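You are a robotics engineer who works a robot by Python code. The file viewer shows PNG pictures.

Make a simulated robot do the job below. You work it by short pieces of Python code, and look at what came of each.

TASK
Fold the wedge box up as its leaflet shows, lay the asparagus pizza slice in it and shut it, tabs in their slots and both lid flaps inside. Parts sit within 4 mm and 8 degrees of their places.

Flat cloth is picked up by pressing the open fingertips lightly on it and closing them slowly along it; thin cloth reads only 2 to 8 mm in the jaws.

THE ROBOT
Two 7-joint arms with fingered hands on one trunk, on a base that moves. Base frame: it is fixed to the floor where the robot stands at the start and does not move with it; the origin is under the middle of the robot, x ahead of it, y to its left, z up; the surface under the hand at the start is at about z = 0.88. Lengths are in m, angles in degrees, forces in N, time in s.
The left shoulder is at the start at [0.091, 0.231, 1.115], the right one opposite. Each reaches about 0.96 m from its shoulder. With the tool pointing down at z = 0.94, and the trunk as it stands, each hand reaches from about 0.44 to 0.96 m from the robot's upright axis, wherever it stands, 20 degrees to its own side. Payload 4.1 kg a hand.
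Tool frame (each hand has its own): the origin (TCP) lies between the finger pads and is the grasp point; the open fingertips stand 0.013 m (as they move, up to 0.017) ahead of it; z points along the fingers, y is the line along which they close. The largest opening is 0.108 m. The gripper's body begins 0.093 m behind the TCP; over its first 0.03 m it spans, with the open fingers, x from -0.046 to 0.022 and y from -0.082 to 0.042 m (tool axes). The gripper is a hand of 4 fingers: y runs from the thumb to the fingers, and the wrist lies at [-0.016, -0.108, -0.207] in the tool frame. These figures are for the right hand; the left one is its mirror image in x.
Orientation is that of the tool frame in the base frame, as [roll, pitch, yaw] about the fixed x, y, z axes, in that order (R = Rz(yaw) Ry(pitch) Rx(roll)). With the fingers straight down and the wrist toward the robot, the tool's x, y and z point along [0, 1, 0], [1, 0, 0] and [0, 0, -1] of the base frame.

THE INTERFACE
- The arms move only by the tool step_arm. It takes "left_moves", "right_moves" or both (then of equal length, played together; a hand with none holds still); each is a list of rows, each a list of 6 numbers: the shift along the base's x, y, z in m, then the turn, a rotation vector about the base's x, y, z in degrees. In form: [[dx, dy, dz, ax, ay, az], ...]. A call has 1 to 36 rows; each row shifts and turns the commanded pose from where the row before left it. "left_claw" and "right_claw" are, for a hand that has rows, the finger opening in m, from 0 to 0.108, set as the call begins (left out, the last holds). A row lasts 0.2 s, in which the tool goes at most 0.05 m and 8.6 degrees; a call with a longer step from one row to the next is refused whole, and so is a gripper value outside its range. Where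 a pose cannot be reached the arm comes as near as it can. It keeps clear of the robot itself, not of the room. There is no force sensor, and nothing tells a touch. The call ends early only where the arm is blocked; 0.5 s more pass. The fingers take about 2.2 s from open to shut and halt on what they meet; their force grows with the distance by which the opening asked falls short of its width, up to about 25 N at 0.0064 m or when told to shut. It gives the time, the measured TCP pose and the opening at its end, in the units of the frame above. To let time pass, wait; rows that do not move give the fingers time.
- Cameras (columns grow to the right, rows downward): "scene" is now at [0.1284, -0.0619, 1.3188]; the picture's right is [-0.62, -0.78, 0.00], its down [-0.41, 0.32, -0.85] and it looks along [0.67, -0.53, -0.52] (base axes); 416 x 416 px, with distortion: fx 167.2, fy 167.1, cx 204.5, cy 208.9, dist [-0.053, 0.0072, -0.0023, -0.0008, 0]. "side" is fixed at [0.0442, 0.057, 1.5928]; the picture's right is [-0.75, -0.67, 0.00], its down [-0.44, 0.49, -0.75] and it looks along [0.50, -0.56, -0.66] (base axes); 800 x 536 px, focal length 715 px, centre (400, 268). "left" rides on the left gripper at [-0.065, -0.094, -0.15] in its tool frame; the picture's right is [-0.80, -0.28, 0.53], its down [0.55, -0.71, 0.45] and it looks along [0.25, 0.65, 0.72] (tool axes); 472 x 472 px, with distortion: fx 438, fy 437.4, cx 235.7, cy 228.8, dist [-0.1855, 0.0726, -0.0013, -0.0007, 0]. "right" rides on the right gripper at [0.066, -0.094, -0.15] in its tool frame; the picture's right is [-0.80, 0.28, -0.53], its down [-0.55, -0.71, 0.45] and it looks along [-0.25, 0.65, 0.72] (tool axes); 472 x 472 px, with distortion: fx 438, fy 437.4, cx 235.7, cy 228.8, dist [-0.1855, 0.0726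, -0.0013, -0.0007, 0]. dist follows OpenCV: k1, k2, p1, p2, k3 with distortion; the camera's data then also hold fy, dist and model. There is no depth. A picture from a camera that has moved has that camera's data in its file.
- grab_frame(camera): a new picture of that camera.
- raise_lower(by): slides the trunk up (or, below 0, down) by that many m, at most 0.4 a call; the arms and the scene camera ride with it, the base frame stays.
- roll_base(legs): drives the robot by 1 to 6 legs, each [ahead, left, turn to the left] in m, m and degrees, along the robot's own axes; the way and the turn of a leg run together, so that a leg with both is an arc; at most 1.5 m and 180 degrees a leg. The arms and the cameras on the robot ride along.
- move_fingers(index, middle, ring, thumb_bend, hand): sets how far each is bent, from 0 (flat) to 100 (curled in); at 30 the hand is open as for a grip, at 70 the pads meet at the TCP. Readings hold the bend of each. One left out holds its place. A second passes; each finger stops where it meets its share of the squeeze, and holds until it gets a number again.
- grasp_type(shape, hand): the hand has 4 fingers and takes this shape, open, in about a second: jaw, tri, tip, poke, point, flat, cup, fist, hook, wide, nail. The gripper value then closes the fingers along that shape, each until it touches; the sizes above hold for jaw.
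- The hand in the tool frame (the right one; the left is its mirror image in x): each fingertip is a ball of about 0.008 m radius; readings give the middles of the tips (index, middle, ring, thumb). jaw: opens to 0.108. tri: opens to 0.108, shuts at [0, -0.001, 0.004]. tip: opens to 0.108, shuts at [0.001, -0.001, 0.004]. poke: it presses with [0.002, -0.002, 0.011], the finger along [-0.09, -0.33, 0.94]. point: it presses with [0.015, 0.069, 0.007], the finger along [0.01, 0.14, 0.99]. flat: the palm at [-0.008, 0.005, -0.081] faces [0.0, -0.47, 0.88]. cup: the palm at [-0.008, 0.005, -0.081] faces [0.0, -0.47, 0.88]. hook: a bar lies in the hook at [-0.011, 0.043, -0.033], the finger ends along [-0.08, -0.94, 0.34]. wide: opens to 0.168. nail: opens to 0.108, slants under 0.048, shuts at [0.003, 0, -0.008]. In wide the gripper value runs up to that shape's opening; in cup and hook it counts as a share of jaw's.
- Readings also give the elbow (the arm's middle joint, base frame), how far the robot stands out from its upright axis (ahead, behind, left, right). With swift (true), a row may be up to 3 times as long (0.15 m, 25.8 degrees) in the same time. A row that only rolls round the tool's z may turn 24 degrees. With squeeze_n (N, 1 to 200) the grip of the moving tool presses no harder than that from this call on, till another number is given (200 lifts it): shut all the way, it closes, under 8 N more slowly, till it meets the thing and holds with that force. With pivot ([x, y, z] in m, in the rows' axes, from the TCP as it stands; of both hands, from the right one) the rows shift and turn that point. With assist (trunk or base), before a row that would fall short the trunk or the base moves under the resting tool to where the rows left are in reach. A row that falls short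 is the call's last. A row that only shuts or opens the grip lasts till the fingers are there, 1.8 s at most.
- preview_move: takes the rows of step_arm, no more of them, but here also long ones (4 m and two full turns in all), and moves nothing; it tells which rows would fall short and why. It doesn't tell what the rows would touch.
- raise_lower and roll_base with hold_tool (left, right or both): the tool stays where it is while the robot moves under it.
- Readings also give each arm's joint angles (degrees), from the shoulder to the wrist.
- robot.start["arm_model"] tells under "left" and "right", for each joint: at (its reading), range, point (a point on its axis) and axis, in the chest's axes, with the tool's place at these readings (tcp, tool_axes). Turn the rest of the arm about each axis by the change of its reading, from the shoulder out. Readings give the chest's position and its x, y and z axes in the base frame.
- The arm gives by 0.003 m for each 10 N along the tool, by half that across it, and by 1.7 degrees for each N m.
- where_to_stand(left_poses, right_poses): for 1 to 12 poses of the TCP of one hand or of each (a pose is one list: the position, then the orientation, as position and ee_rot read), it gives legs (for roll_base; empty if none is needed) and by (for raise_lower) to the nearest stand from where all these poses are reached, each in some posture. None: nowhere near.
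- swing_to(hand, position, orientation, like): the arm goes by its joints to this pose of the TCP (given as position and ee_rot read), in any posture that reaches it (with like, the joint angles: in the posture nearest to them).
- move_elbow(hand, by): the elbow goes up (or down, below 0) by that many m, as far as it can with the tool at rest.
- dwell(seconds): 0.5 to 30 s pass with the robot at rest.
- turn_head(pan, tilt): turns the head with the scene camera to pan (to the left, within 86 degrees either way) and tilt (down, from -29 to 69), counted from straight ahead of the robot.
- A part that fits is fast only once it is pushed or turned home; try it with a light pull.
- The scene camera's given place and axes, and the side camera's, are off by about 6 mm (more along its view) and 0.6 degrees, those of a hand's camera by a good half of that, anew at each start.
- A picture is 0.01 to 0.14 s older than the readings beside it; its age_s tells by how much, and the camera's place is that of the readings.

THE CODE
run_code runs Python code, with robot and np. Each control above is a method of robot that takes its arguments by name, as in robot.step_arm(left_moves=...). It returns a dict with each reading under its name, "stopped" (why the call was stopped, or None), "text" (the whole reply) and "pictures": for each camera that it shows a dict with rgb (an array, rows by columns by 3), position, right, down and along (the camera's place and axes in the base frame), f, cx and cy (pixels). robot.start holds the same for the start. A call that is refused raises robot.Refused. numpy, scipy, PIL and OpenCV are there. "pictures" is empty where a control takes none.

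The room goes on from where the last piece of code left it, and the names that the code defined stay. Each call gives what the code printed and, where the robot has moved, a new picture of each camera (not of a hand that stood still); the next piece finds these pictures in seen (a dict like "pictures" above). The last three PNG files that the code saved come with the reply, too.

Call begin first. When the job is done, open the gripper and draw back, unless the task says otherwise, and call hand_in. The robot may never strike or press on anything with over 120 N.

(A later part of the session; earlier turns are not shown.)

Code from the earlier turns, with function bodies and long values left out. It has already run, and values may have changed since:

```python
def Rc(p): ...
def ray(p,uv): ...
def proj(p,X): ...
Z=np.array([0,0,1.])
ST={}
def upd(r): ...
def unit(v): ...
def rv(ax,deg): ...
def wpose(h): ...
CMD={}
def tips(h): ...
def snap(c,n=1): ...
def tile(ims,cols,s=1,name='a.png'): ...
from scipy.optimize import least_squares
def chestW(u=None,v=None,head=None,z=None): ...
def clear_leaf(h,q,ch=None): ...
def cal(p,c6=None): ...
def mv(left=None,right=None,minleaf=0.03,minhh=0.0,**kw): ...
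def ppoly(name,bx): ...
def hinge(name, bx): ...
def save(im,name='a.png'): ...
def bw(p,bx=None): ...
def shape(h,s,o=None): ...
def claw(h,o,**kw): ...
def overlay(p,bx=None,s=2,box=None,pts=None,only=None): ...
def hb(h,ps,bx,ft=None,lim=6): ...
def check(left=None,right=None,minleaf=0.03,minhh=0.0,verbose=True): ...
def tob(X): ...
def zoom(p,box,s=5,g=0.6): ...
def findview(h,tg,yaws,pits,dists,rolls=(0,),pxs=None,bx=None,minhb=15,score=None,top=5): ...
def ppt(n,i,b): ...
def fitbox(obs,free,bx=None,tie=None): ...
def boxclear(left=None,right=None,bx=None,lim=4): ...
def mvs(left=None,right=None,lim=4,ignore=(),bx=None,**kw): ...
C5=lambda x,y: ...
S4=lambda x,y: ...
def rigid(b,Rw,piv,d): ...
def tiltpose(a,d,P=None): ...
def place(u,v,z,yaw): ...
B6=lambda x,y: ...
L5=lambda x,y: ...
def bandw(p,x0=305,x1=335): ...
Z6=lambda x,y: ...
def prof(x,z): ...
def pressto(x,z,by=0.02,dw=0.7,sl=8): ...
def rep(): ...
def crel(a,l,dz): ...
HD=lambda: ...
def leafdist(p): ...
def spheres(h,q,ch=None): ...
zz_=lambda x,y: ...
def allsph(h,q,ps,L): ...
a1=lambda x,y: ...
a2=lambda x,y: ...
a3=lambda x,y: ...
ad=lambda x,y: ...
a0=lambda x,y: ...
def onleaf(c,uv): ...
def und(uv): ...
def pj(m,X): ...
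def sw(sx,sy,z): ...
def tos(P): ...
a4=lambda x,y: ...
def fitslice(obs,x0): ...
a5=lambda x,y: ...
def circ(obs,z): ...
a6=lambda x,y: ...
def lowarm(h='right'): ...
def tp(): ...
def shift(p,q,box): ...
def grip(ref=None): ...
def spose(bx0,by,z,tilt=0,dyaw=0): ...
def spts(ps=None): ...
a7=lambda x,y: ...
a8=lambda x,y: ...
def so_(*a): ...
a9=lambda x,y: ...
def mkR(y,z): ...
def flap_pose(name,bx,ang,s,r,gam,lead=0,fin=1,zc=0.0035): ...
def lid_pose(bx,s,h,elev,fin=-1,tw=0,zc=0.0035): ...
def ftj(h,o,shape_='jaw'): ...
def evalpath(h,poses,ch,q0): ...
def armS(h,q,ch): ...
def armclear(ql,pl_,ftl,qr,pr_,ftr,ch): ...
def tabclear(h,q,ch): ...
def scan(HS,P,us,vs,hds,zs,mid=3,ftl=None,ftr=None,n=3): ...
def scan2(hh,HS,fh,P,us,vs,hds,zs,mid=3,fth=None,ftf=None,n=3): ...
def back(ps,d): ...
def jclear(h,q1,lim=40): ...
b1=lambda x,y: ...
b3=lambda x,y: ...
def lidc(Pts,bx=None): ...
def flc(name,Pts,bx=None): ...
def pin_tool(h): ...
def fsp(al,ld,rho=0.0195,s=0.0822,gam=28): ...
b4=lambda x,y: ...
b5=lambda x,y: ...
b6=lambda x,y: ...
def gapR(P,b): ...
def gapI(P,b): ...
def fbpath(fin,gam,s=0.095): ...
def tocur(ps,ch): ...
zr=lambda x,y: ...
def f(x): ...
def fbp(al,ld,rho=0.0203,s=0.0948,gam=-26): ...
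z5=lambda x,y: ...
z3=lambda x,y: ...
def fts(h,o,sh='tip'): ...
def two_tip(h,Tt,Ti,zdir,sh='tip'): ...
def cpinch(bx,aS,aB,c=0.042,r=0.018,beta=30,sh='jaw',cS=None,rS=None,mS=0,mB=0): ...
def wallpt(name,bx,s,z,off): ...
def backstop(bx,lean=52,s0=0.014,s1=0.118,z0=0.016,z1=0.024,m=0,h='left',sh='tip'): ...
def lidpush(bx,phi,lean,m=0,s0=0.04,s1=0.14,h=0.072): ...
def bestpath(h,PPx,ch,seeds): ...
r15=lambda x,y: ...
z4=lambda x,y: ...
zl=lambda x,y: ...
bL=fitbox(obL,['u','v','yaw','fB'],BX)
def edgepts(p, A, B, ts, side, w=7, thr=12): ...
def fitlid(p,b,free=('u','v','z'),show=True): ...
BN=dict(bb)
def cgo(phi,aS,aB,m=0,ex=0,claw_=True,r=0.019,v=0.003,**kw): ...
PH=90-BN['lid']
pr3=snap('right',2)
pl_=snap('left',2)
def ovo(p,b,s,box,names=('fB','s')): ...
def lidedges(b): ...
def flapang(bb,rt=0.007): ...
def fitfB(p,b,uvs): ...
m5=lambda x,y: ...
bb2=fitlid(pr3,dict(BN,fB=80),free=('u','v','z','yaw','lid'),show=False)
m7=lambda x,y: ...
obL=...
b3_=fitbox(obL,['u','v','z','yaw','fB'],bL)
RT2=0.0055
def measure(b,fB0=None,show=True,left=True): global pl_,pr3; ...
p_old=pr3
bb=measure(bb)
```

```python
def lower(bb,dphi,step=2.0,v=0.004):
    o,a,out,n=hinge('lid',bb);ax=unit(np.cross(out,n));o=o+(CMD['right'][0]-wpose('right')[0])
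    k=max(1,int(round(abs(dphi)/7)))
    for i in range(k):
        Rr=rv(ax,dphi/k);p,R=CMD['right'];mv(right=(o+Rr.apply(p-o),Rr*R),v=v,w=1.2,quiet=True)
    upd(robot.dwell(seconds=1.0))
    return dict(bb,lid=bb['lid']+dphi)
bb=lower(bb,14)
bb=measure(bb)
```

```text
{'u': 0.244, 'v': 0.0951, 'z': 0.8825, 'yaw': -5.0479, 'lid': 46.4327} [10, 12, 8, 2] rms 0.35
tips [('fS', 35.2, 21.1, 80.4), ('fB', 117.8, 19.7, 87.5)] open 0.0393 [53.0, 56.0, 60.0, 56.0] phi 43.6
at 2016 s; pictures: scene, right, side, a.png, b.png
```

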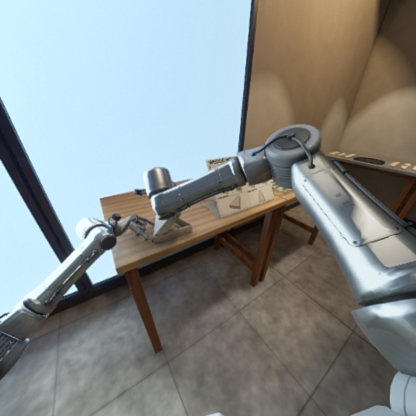

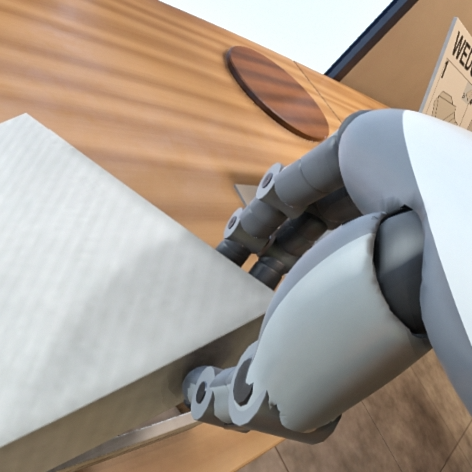

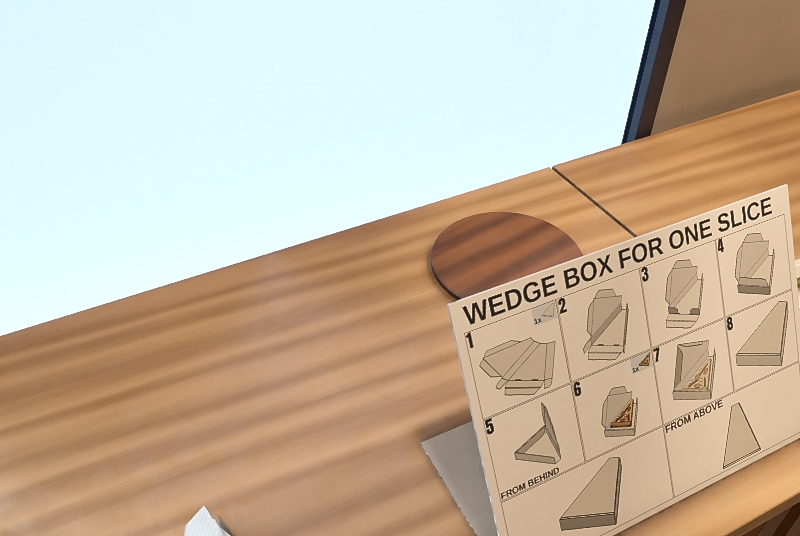

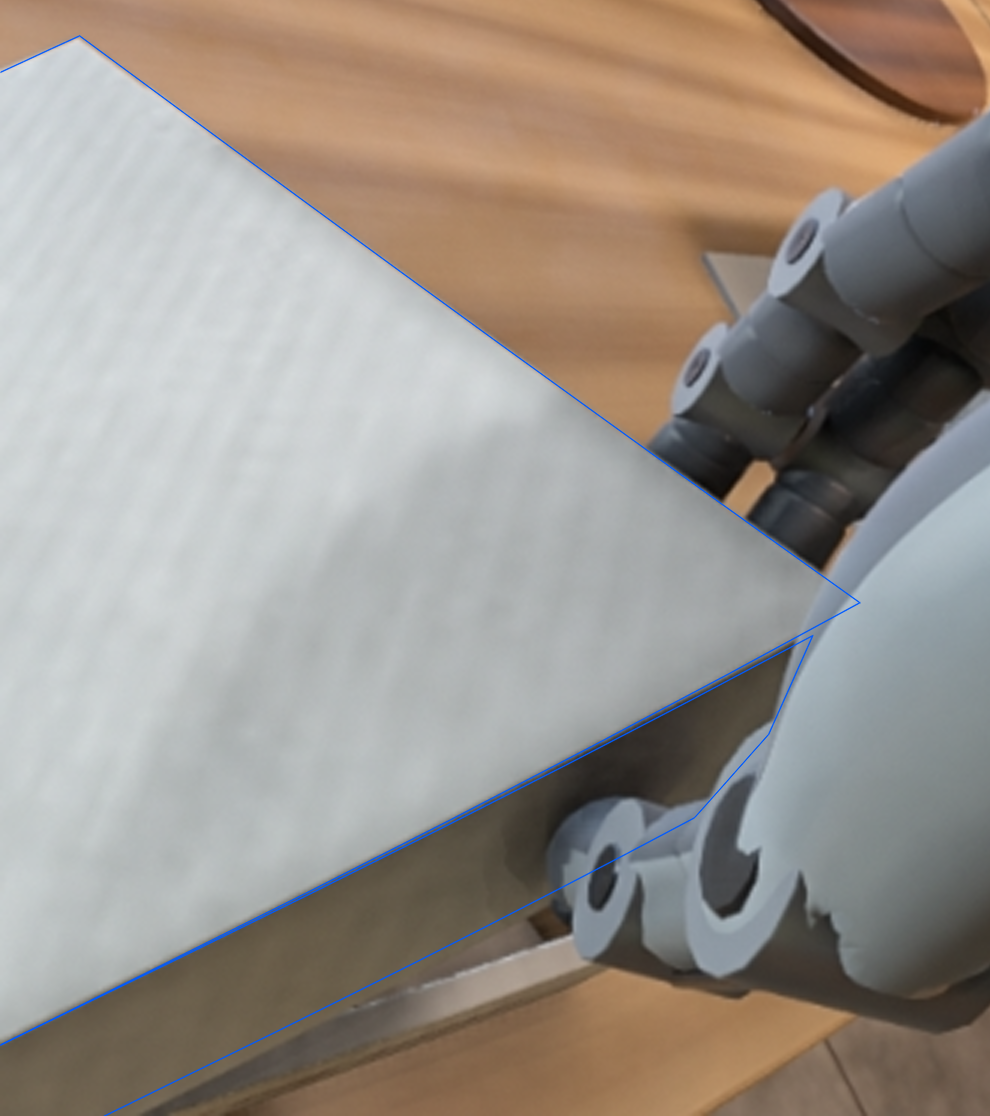

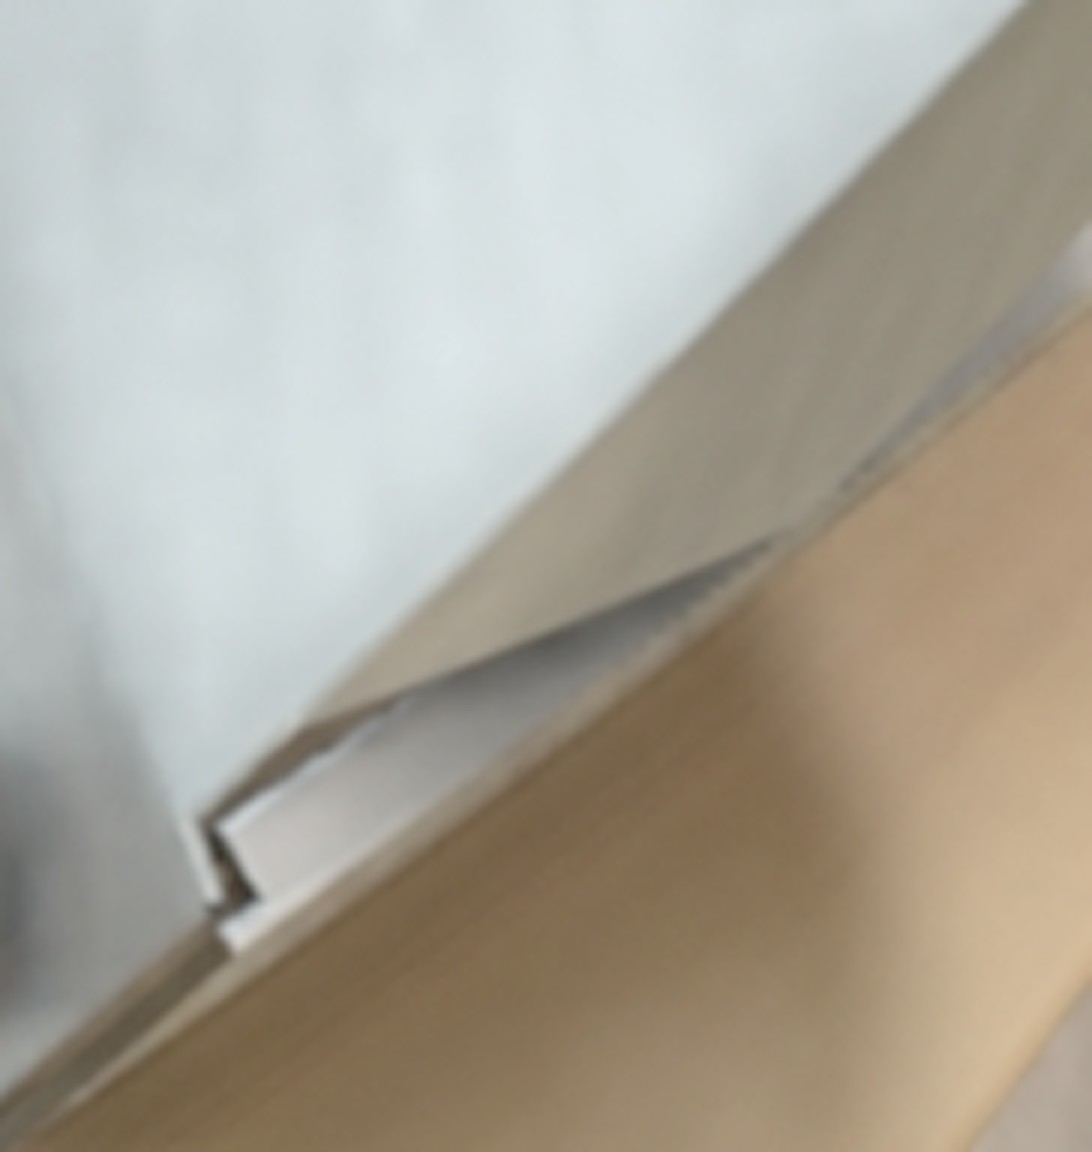

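```python
OC=0.041-0.001
def tuck(bb,dS,dB,r=0.02,fa=None):
    global OC
    fa=fa or flapang(bb,RT2);aS,aB=fa[0][3],fa[1][3]
    nS=hinge('fS',dict(bb,fS=aS+dS/2))[3];nB=hinge('fB',dict(bb,fB=aB+dB/2))[3]
    dI=nS*r*np.radians(dS);dT=nB*r*np.radians(dB);p,R=CMD['right'];y=R.apply([0,1,0])
    do=float((dI-dT)@y);mid=(dI+dT)/2
    print('move',np.round(R.inv().apply(mid)*1000,1),'open',round(do*1000,1))
    if abs(do)>=0.003:
        OC+=do;mv(right=(p+mid,R),rc=OC,v=0.002,quiet=True)
    else: mv(right=(p+mid,R),v=0.002,quiet=True)
    upd(robot.dwell(seconds=2.5))
tuck(bb,12,8)
bb=measure(bb)
```

```text
move [ 1.4 -0.8  1.3] open -5.7
{'u': 0.2412, 'v': 0.0938, 'z': 0.8882, 'yaw': -4.2601, 'lid': 46.0947} [0, 1, 4, 2] rms 0.74
tips [('fS', 38.1, 24.0, 112.6), ('fB', 116.2, 24.1, 116.4)] open 0.0234 [60.0, 61.0, 65.0, 61.0] phi 43.9
at 2019 s; pictures: scene, right, side, a.png, b.png
```

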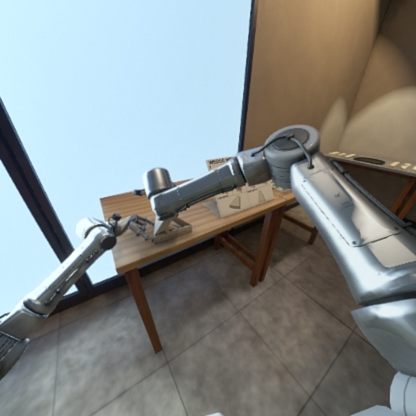

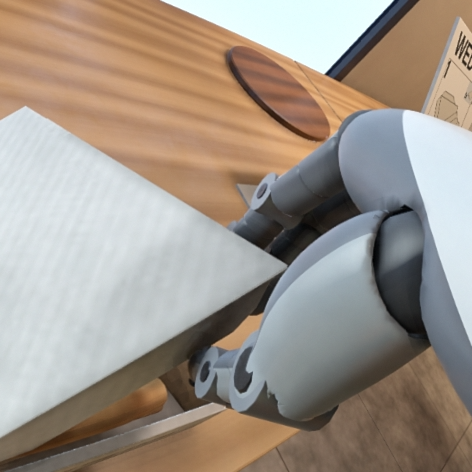

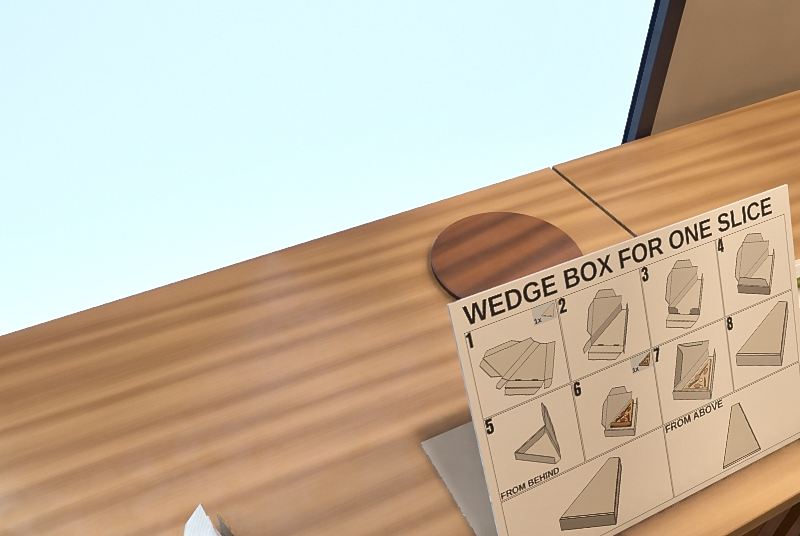

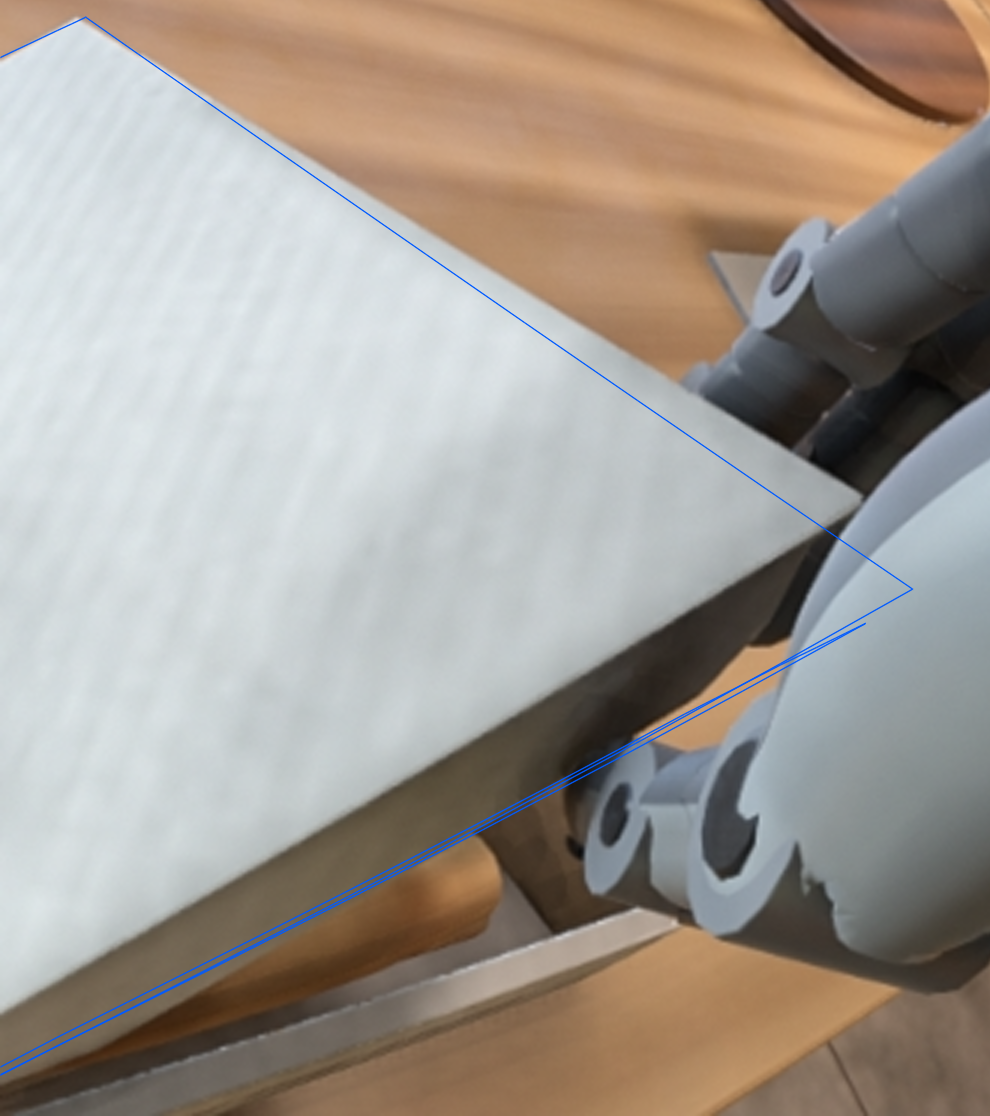

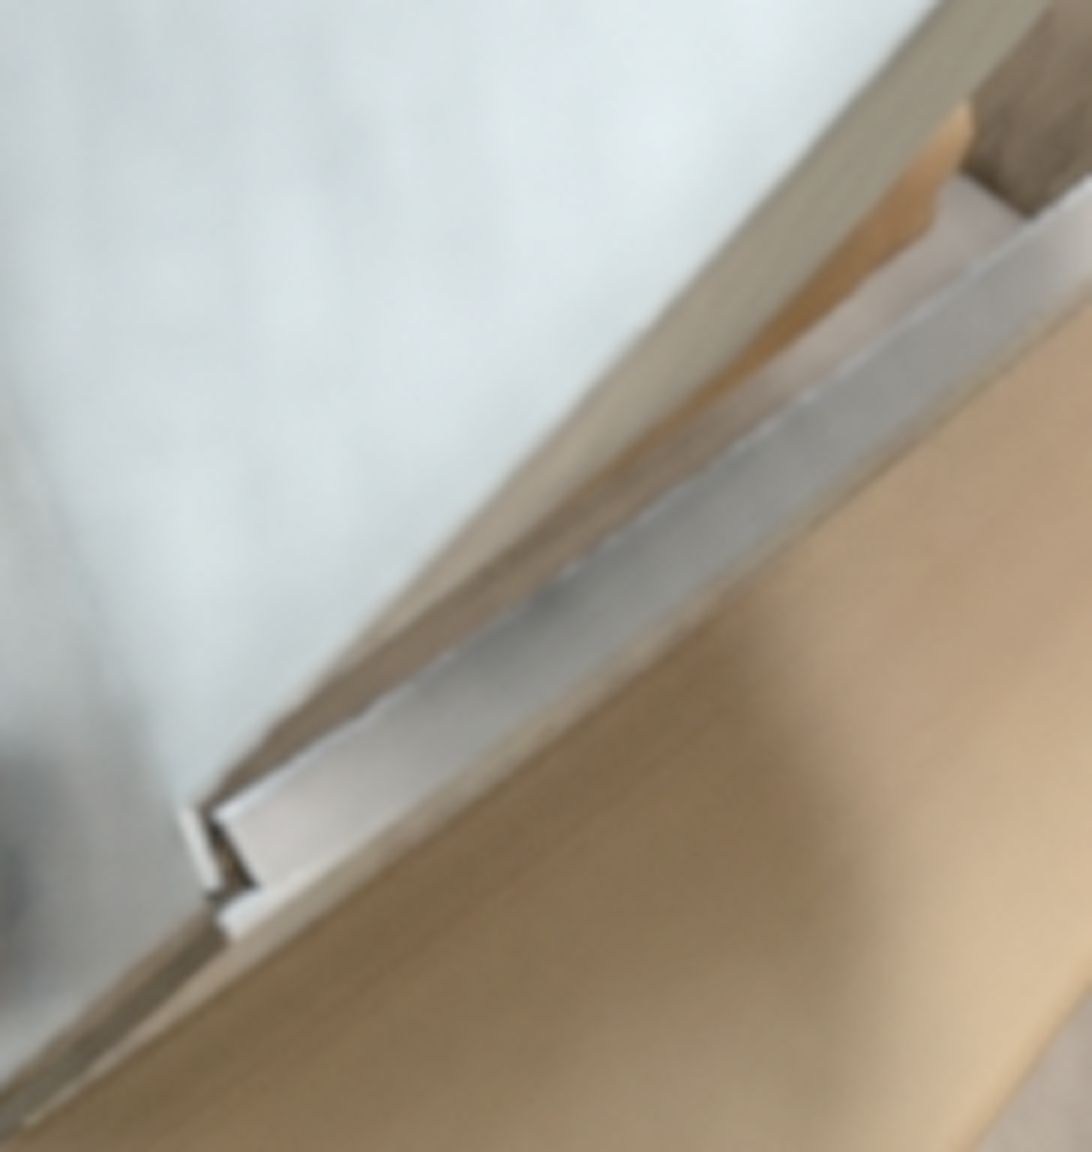

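```python
b0=dict(bb,u=0.244,v=0.0951,z=0.8825,yaw=-5.0,lid=42.5)
m3=lambda x,y:((x+.5)/3-.5,(y+.5)/3-.5+100)
b0=fitbox([(pr3,'lid',1,m3(78,17)),(pr3,'lid',2,m3(863,495))],['u','v','lid'],b0)
bb=fitlid(pr3,b0,free=('u','v','z','yaw','lid'),show=False);print(flapang(bb,RT2),fitfB(pr3,dict(bb,fB=100),[m3(697,692),m3(635,735),m3(475,835),m3(250,960)]))
print(ST['right_fingertips'])
upd(robot.dwell(seconds=3));print(ST['right_opening'],ST['right_bend'])
bb=measure(bb,show=False)
```

```text
{'u': 0.2431, 'v': 0.093, 'lid': 37.2979} res [ 0.8  0.6 -0.7  0.1]
{'u': 0.2439, 'v': 0.093, 'z': 0.8832, 'yaw': -4.7848, 'lid': 38.4407} [10, 12, 8, 2] rms 0.38
[('fS', 36.4, 37.6, 107.6), ('fB', 115.1, 36.0, 103.9)] (np.float64(102.6), array([ 1.7,  0. , -1.5, -0.3]))
[[0.0087, 0.021, 0.0055], [-0.0097, 0.0192, 0.0038], [-0.0271, 0.0138, -0.0001], [-0.0007, -0.0202, 0.003]]
0.0234 [60.0, 61.0, 65.0, 61.0]
{'u': 0.2442, 'v': 0.0924, 'z': 0.8831, 'yaw': -4.8155, 'lid': 38.5383} [10, 12, 8, 2] rms 0.38
tips [('fS', 35.9, 36.9, 108.7), ('fB', 114.9, 35.2, 103.3)] open 0.0234 [60.0, 61.0, 65.0, 61.0] phi 51.5
at 2022 s; pictures: scene, left, side
```

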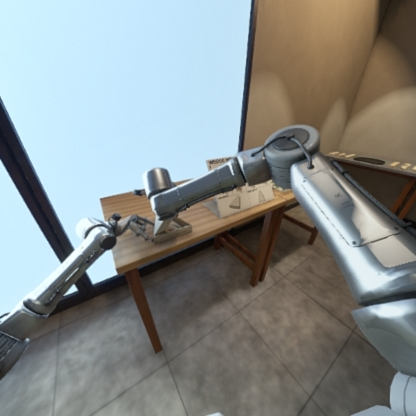

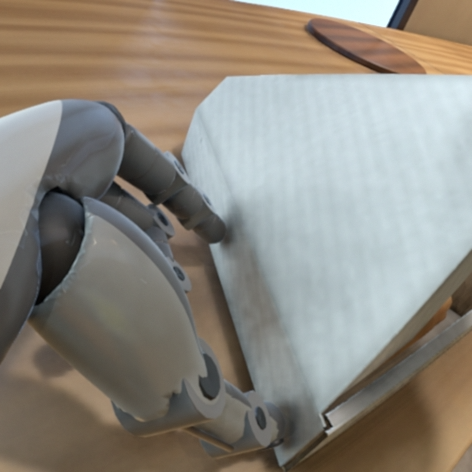

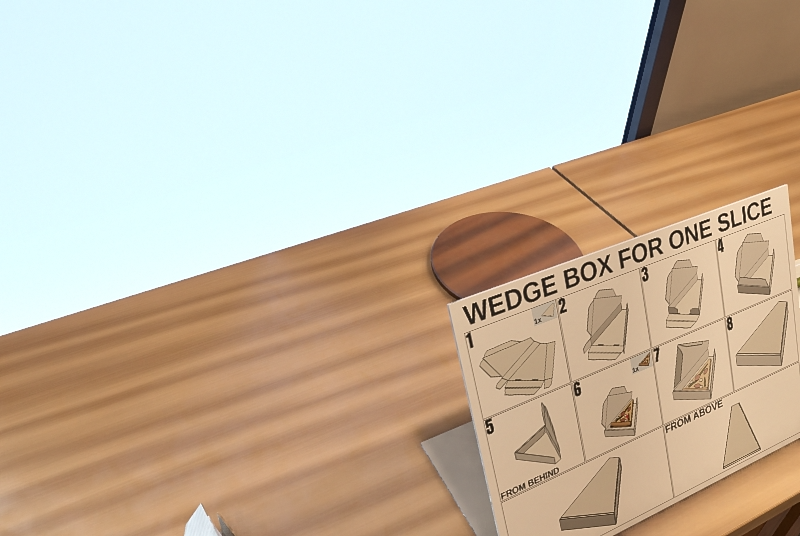

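```python
claw('right',0.08)
p0=CMD['right']
ps=cpinch(dict(bb,lid=33),80,80,beta=45)[0]
mv(right=back(p0,0.03),v=0.01,quiet=True)
mv(right=back(ps,0.05))
pr3=snap('right',2);pl_=snap('left',2)
b1=fitlid(pr3,dict(bb,lid=32),free=('u','v','z','yaw','lid'),show=False)
save(overlay(pr3,dict(b1,fB=80,fS=82),s=3,only=['lid','fB','fS'],box=(0,100,330,472)));save(zoom(pl_,(290,220,472,472),5,0.6),'b.png')
```

```text
right at [0.2737 0.0846 1.0689] err mm [-0.2 -2.8 -1.1] deg [-0.1  0.1  0.2] bend [41.0, 40.0, 41.0, 40.0] elb [-0.1  -0.02  1.31] q [ 116   27 -102   90   68  -86  106]
{'u': 0.2477, 'v': 0.0899, 'z': 0.8819, 'yaw': -4.5095, 'lid': 32.3053} [10, 12, 8, 3] rms 0.33
at 2027 s; pictures: scene, right, side, a.png, b.png
```

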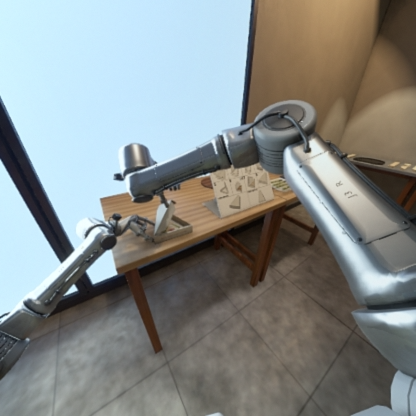

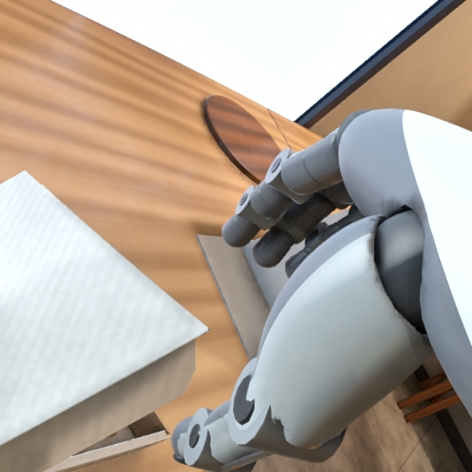

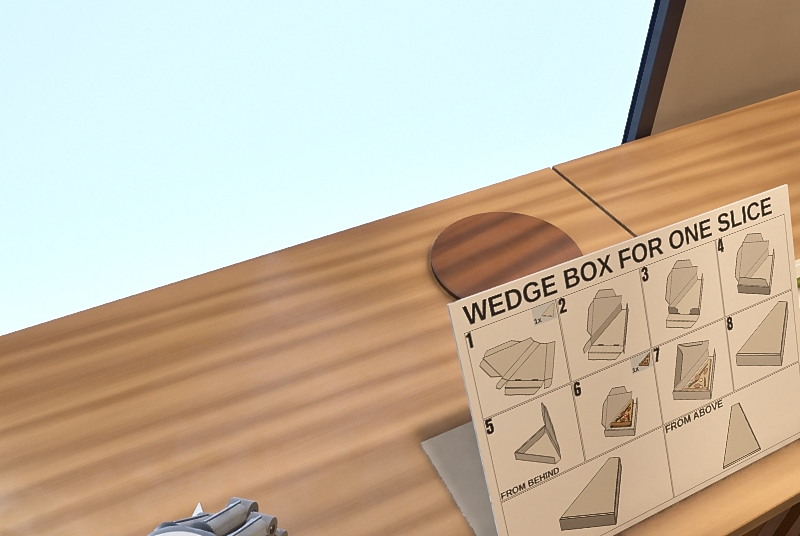

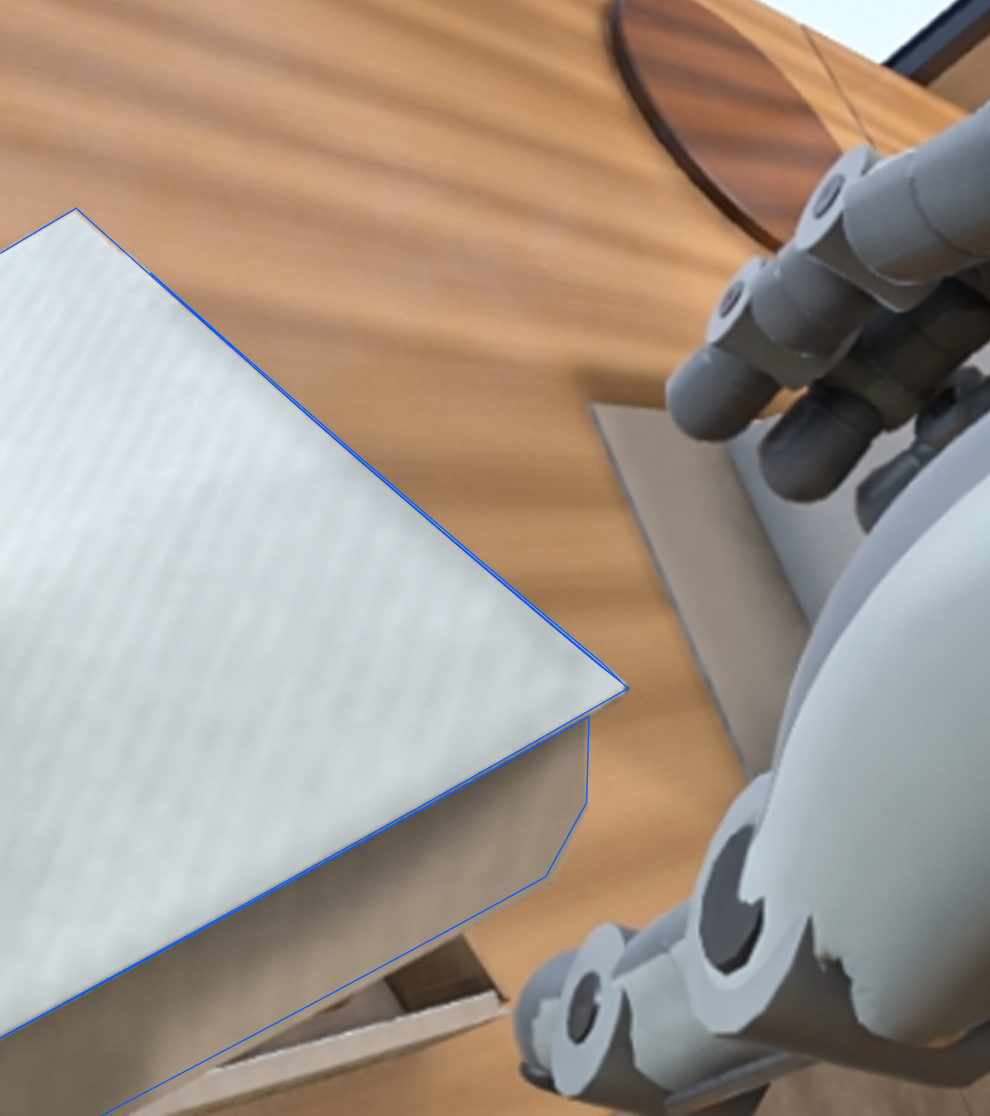

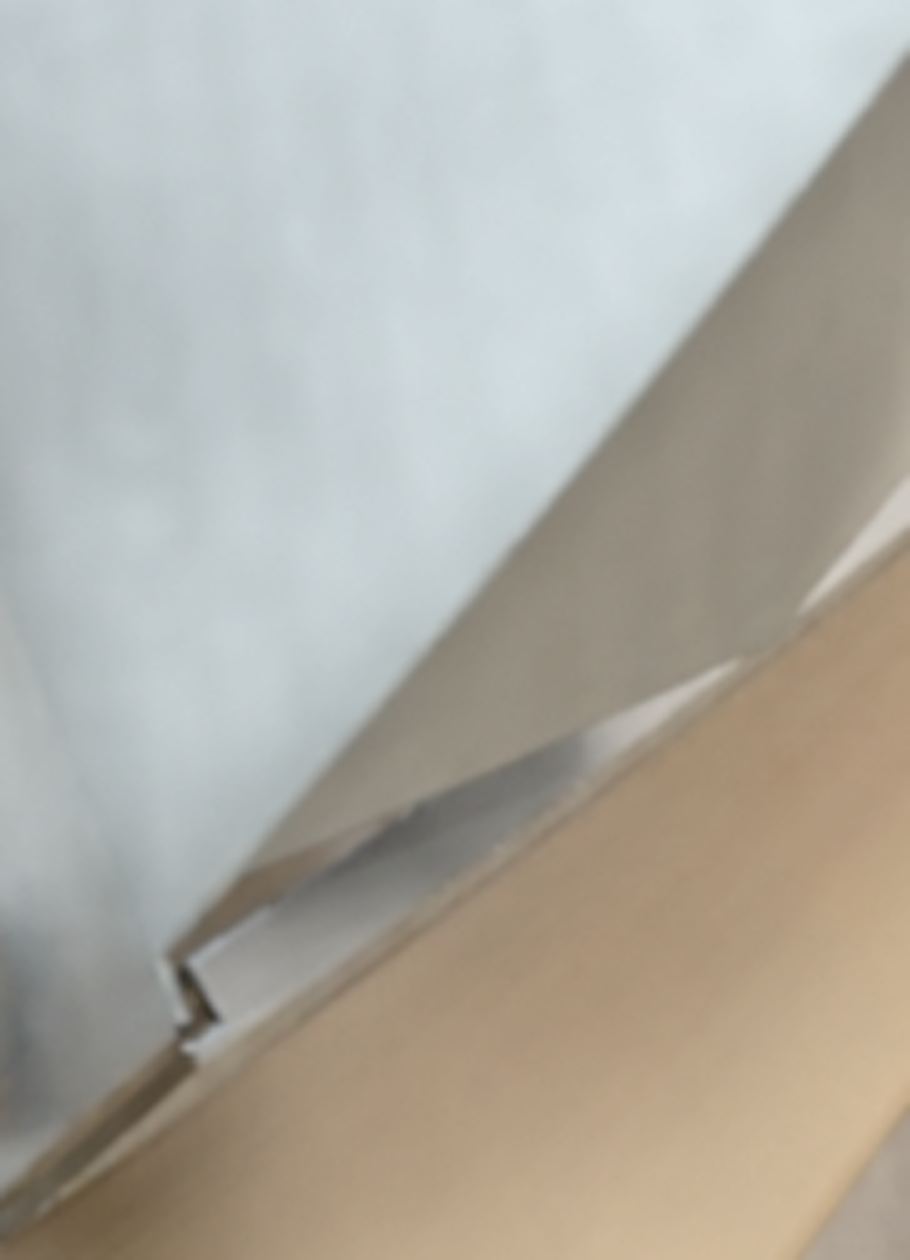

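```python
BX=dict(b1,fB=79,fS=84,z=0.881)
V=findview('right',bw([0.07,0.0,0.1]),[-30,-15,0,15,30],[0,20,40],[0.24,0.28],rolls=(0,20,40),minhb=20,score=lambda c:-np.linalg.norm(tob(c)-[-0.1,-0.13,0.22]),top=5)
VR=V[0][7];print(VR[0],boxclear(None,VR,BX,15));check(right=VR)
```

```text
(np.float64(-0.037750331203724716), 15, 20, 20, 0.28, None, array([-0.1206, -0.1399,  0.2501]))
(np.float64(-0.04114535359120817), 0, 20, 40, 0.28, None, array([-0.1323, -0.1552,  0.2158]))
(np.float64(-0.04783081743001579), 30, 20, 0, 0.28, None, array([-0.1254, -0.1214,  0.2596]))
(np.float64(-0.053889926165949315), -15, 0, 40, 0.24, None, array([-0.0876, -0.0918,  0.256 ]))
(np.float64(-0.05490200281501532), 0, 0, 40, 0.24, None, array([-0.0585, -0.1295,  0.256 ]))
[ 0.2572 -0.012   1.0089] {}
check ok leaf 0.118 hh 0.104 ik 0.0 {'right': [111, 52, -131, 90, 57, 19, 78]}
at 2027 s; pictures: scene, side
```

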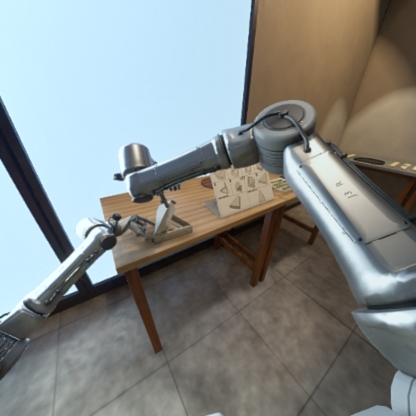

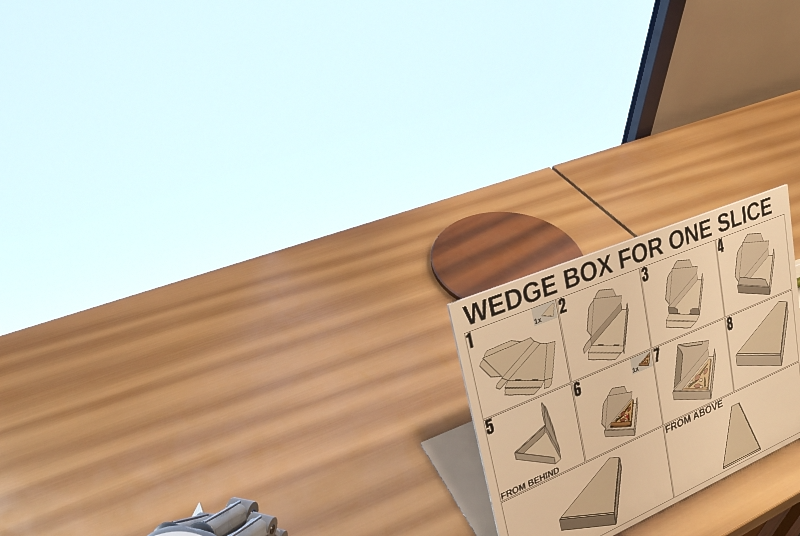

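```python
mvs(right=VR,lim=12)
pA=snap('right',3)
save(overlay(pA,BX,s=3.8,only=['lid','fB','fS','R','s'],box=(0,50,300,422)))
```

```text
right at [ 0.2575 -0.0135  1.0069] err mm [ 0.3 -1.5 -2. ] deg [-0.1 -0.1 -0. ] bend [40.0, 40.0, 41.0, 40.0] elb [-0.19 -0.13  1.32] q [ 116   48 -139   92   71   23   68]
at 2030 s; pictures: scene, right, side, a.png
```

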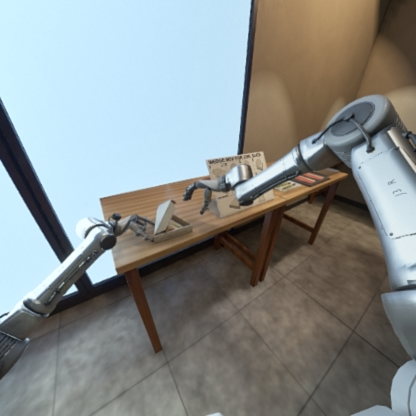

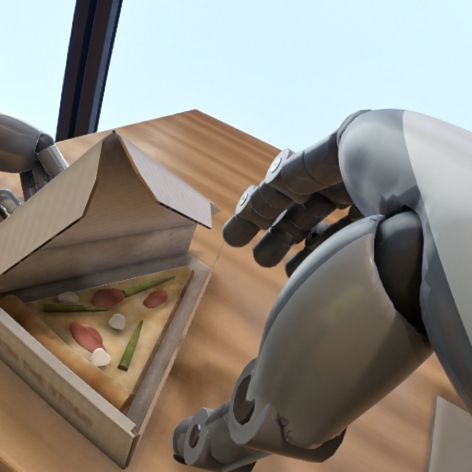

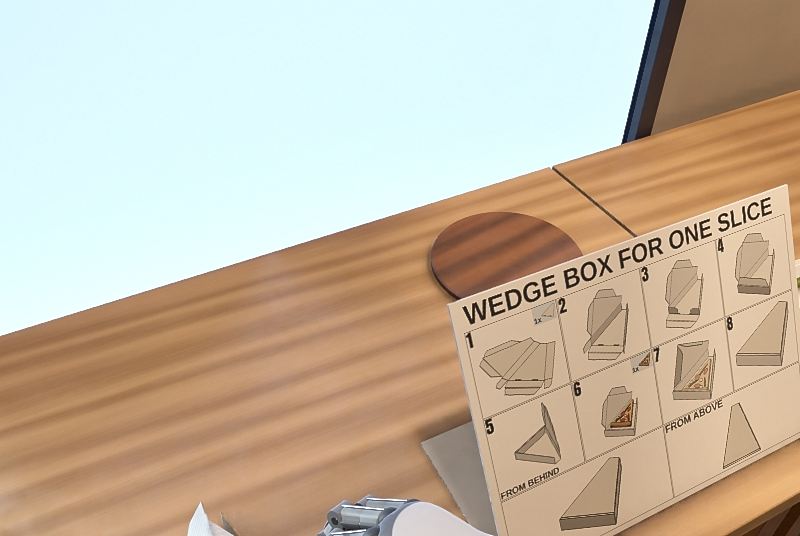

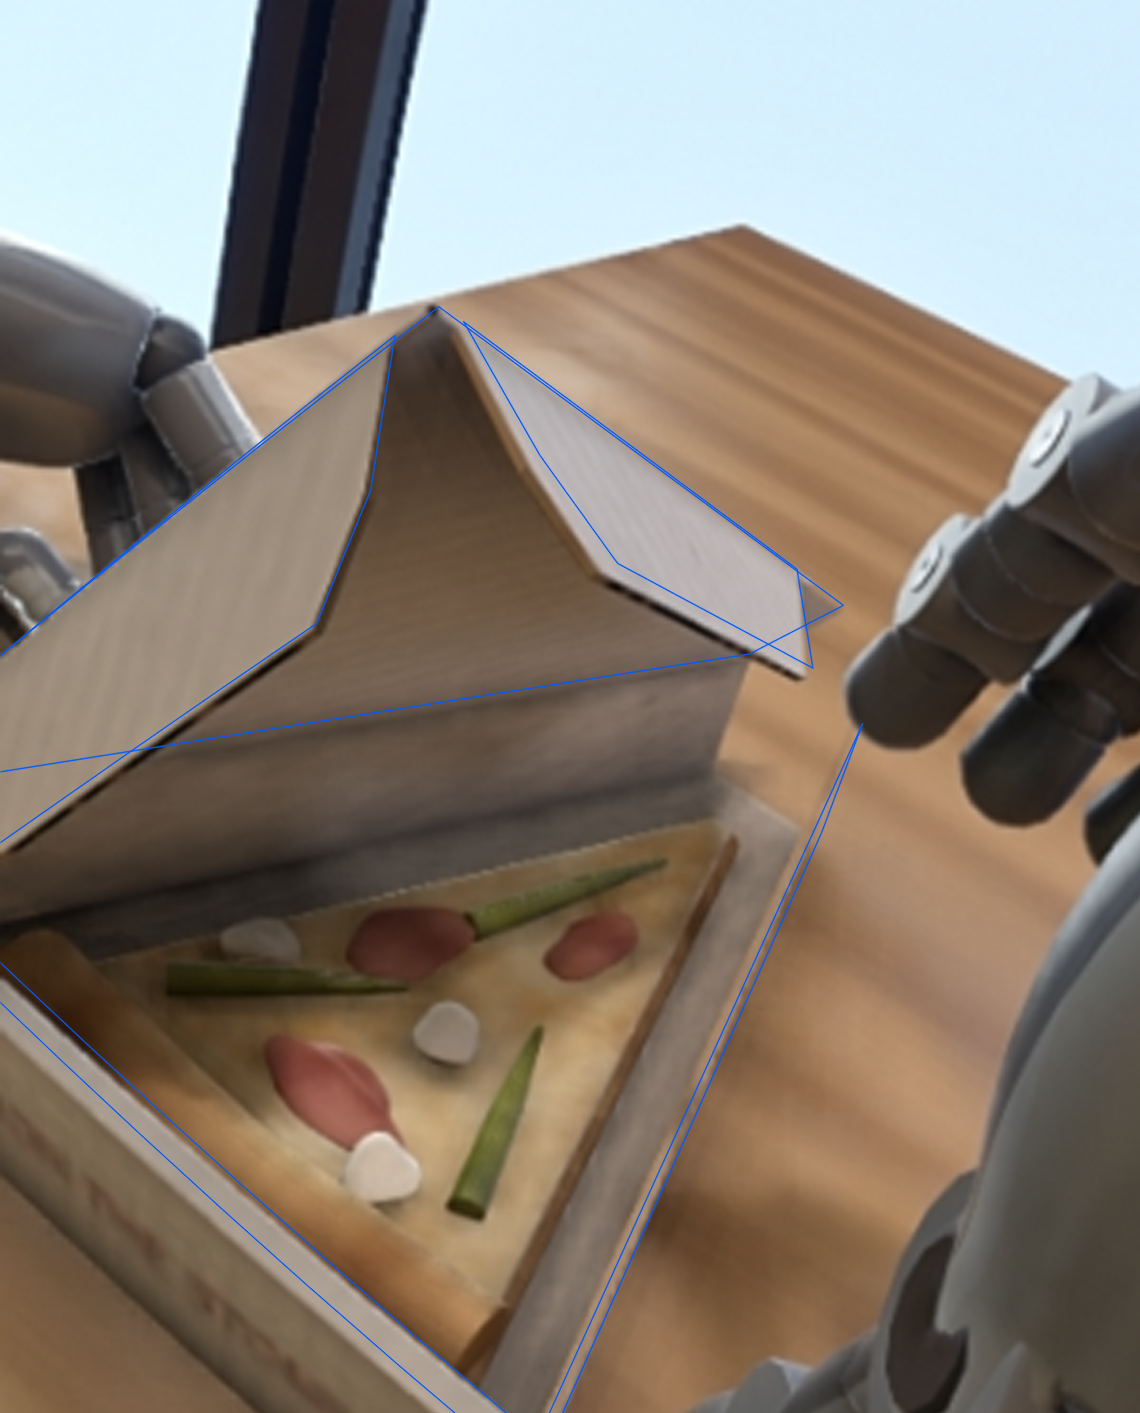

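```python
z38=lambda x,y:((x+.5)/3.8-.5,(y+.5)/3.8-.5+50)
ob=[(pA,'lid',2,z38(433,305)),(pA,'lid',1,z38(836,603)),(pA,'fS',4,z38(458,326)),(pA,'fS',3,z38(527,465)),(pA,'fS',2,z38(603,570)),(pA,'fS',1,z38(807,672)),(pA,'fS',0,z38(796,572)),(pA,'fB',0,z38(391,343)),(pA,'fB',1,z38(366,490)),(pA,'fB',2,z38(315,628)),(pA,'R',1,z38(857,722))]
BX=fitbox(ob,['u','v','z','yaw','lid','fS','fB'],BX)
def lidframe(bx):
    o,a,out,n=hinge('lid',bx);C=ppt('lid',2,bx);eS=hinge('fS',bx)[1];eB=-hinge('fB',bx)[1]
    return C,unit(eS+eB),unit(eS-eB),n
def spread(bx,X,Y,N,beta,o=0.0):
    C,eX,eY,n=lidframe(bx);R=mkR(eY,n*np.cos(np.radians(beta))+eX*np.sin(np.radians(beta)));f=fts('right',o)
    return C+eX*X+eY*Y+n*N-R.apply((f[0]+f[3])/2),R
ch0=chestW()
for beta in(130,145,160):
  for X,N in[(0.045,0.024),(0.052,0.024)]:
    ps=spread(BX,X,0,N,beta)
    print(beta,X,np.round(ps[1].apply(Z),2),[hb('right',back(ps,d),BX,fts('right',0.0),lim=4) for d in(0,0.015,0.03)],[(o,hb('right',ps,dict(BX,fS=70,fB=70),fts('right',o),lim=3)) for o in(0.04,0.05)])
  Q,e,m=evalpath('right',[back(ps,0.05),ps],ch0,ST['right_joint angles']);print('   ',Q.round().astype(int).tolist(),round(e,1),round(m),round(min(clear_leaf('right',q,ch0) for q in Q),3),round(min(tabclear('right',q,ch0) for q in Q),3))
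```

```text
{'u': 0.2475, 'v': 0.0906, 'z': 0.8807, 'yaw': -4.5118, 'lid': 32.506, 'fS': 86.2317, 'fB': 79.9052} res [ 0.1  1.4  1.   0.6  0.  -0.3  0.6 -1.   0.2  0.2 -1.2 -0.  -0.8 -0.7 -0.4 -1.2  0.2  1.1 -0.3 -0.2  0.5  0.2]
130 0.045 [ 0.56  0.78 -0.27] [{'fS': {'f0m': -4, 'f0d': -3}, 'fB': {'tm': -2, 'td': -1}}, {'fS': {'f0m': 0, 'f0d': 0}, 'fB': {'td': 4}}, {}] [(0.04, {'fS': {'f0m': -6, 'f0d': -5}, 'fB': {'td': -3, 'tm': 2}}), (0.05, {'fS': {'f0d': -7, 'f0m': -3, 'f0tip': 1}, 'fB': {'td': -3, 'ttip': 3}})]
130 0.052 [ 0.56  0.78 -0.27] [{'fS': {'f0m': -3, 'f0d': 2}, 'fB': {'tm': 1, 'td': 2}}, {'fS': {'f0m': 1, 'f0d': 2}}, {}] [(0.04, {'fS': {'f0m': -7, 'f0d': -6}, 'fB': {'td': -1, 'tm': 0}}), (0.05, {'fS': {'f0m': -6, 'f0d': -5}, 'fB': {'td': -2, 'tm': 2}})]
    [[111, 43, -133, 104, 138, 49, 54], [110, 37, -131, 100, 143, 49, 53]] 0.2 14 0.118 0.097
145 0.045 [ 0.53  0.85 -0.02] [{'fS': {'f0m': -2, 'f0d': -1}, 'fB': {'tm': 2, 'td': 3}}, {}, {}] [(0.04, {'fS': {'f0m': -5, 'f0d': -4}, 'fB': {'td': 0}}), (0.05, {'fS': {'f0d': -7, 'f0m': -3, 'f0tip': 0}, 'fB': {'td': -2, 'ttip': 3}})]
145 0.052 [ 0.53  0.85 -0.02] [{'fS': {'f0m': 2, 'f0d': 3}}, {}, {}] [(0.04, {'fS': {'f0m': -4, 'f0d': -3}, 'fB': {'td': 2}}), (0.05, {'fS': {'f0m': -5, 'f0d': -4}, 'fB': {'td': 1}})]
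    [[95, 46, -120, 99, 122, 54, 61], [96, 41, -118, 96, 128, 53, 59]] 0.1 27 0.104 0.057
160 0.045 [0.47 0.85 0.23] [{'fS': {'f0m': 0, 'f0d': 1}}, {}, {}] [(0.04, {'fS': {'f0m': -4, 'f0d': -3}, 'fB': {'td': 2}}), (0.05, {'fS': {'f0d': -5, 'f0m': -2, 'f0tip': 0}, 'fB': {'td': -1, 'ttip': 3}})]
160 0.052 [0.47 0.85 0.23] [{'fS': {'f0m': 4}}, {}, {}] [(0.04, {'fS': {'f0m': -2, 'f0d': -1}}), (0.05, {'fS': {'f0m': -3, 'f0d': -2}, 'fB': {'td': 3}})]
    [[83, 43, -112, 90, 109, 61, 72], [84, 39, -109, 89, 114, 60, 69]] 0.1 35 0.097 0.016
at 2030 s; pictures: none, as the robot has not moved
```

```python
shape('right','tip',0.0)
SP=spread(BX,0.054,-0.003,0.028,147)
print([hb('right',back(SP,d),BX,lim=8) for d in(0,0.01,0.02,0.03)])
mvs(right=back(SP,0.08),lim=10)
mvs(right=back(SP,0.035),lim=8,v=0.015)
print(tabclear('right',np.array(ST['right_joint angles']),None))
pA=snap('right',3)
save(overlay(pA,BX,s=3,only=['lid','fB','fS','R','s']))
```

```text
[{}, {}, {}, {}]
right at [0.2461 0.0021 0.9847] err mm [-1.2 -2.3 -2. ] deg [ 0.1 -0.1 -0.2] bend [70.0, 99.0, 100.0, 70.0] elb [-0.22 -0.22  1.14] q [  80   55 -101  102  114   42   56]
right at [0.2705 0.0404 0.9844] err mm [-0.6 -2.2 -2.7] deg [-0.   0.  -0.1] bend [70.0, 100.0, 100.0, 70.0] elb [-0.19 -0.2   1.14] q [  82   50 -100   99  119   43   52]
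0.06329857708133659
at 2041 s; pictures: scene, right, side, a.png
```

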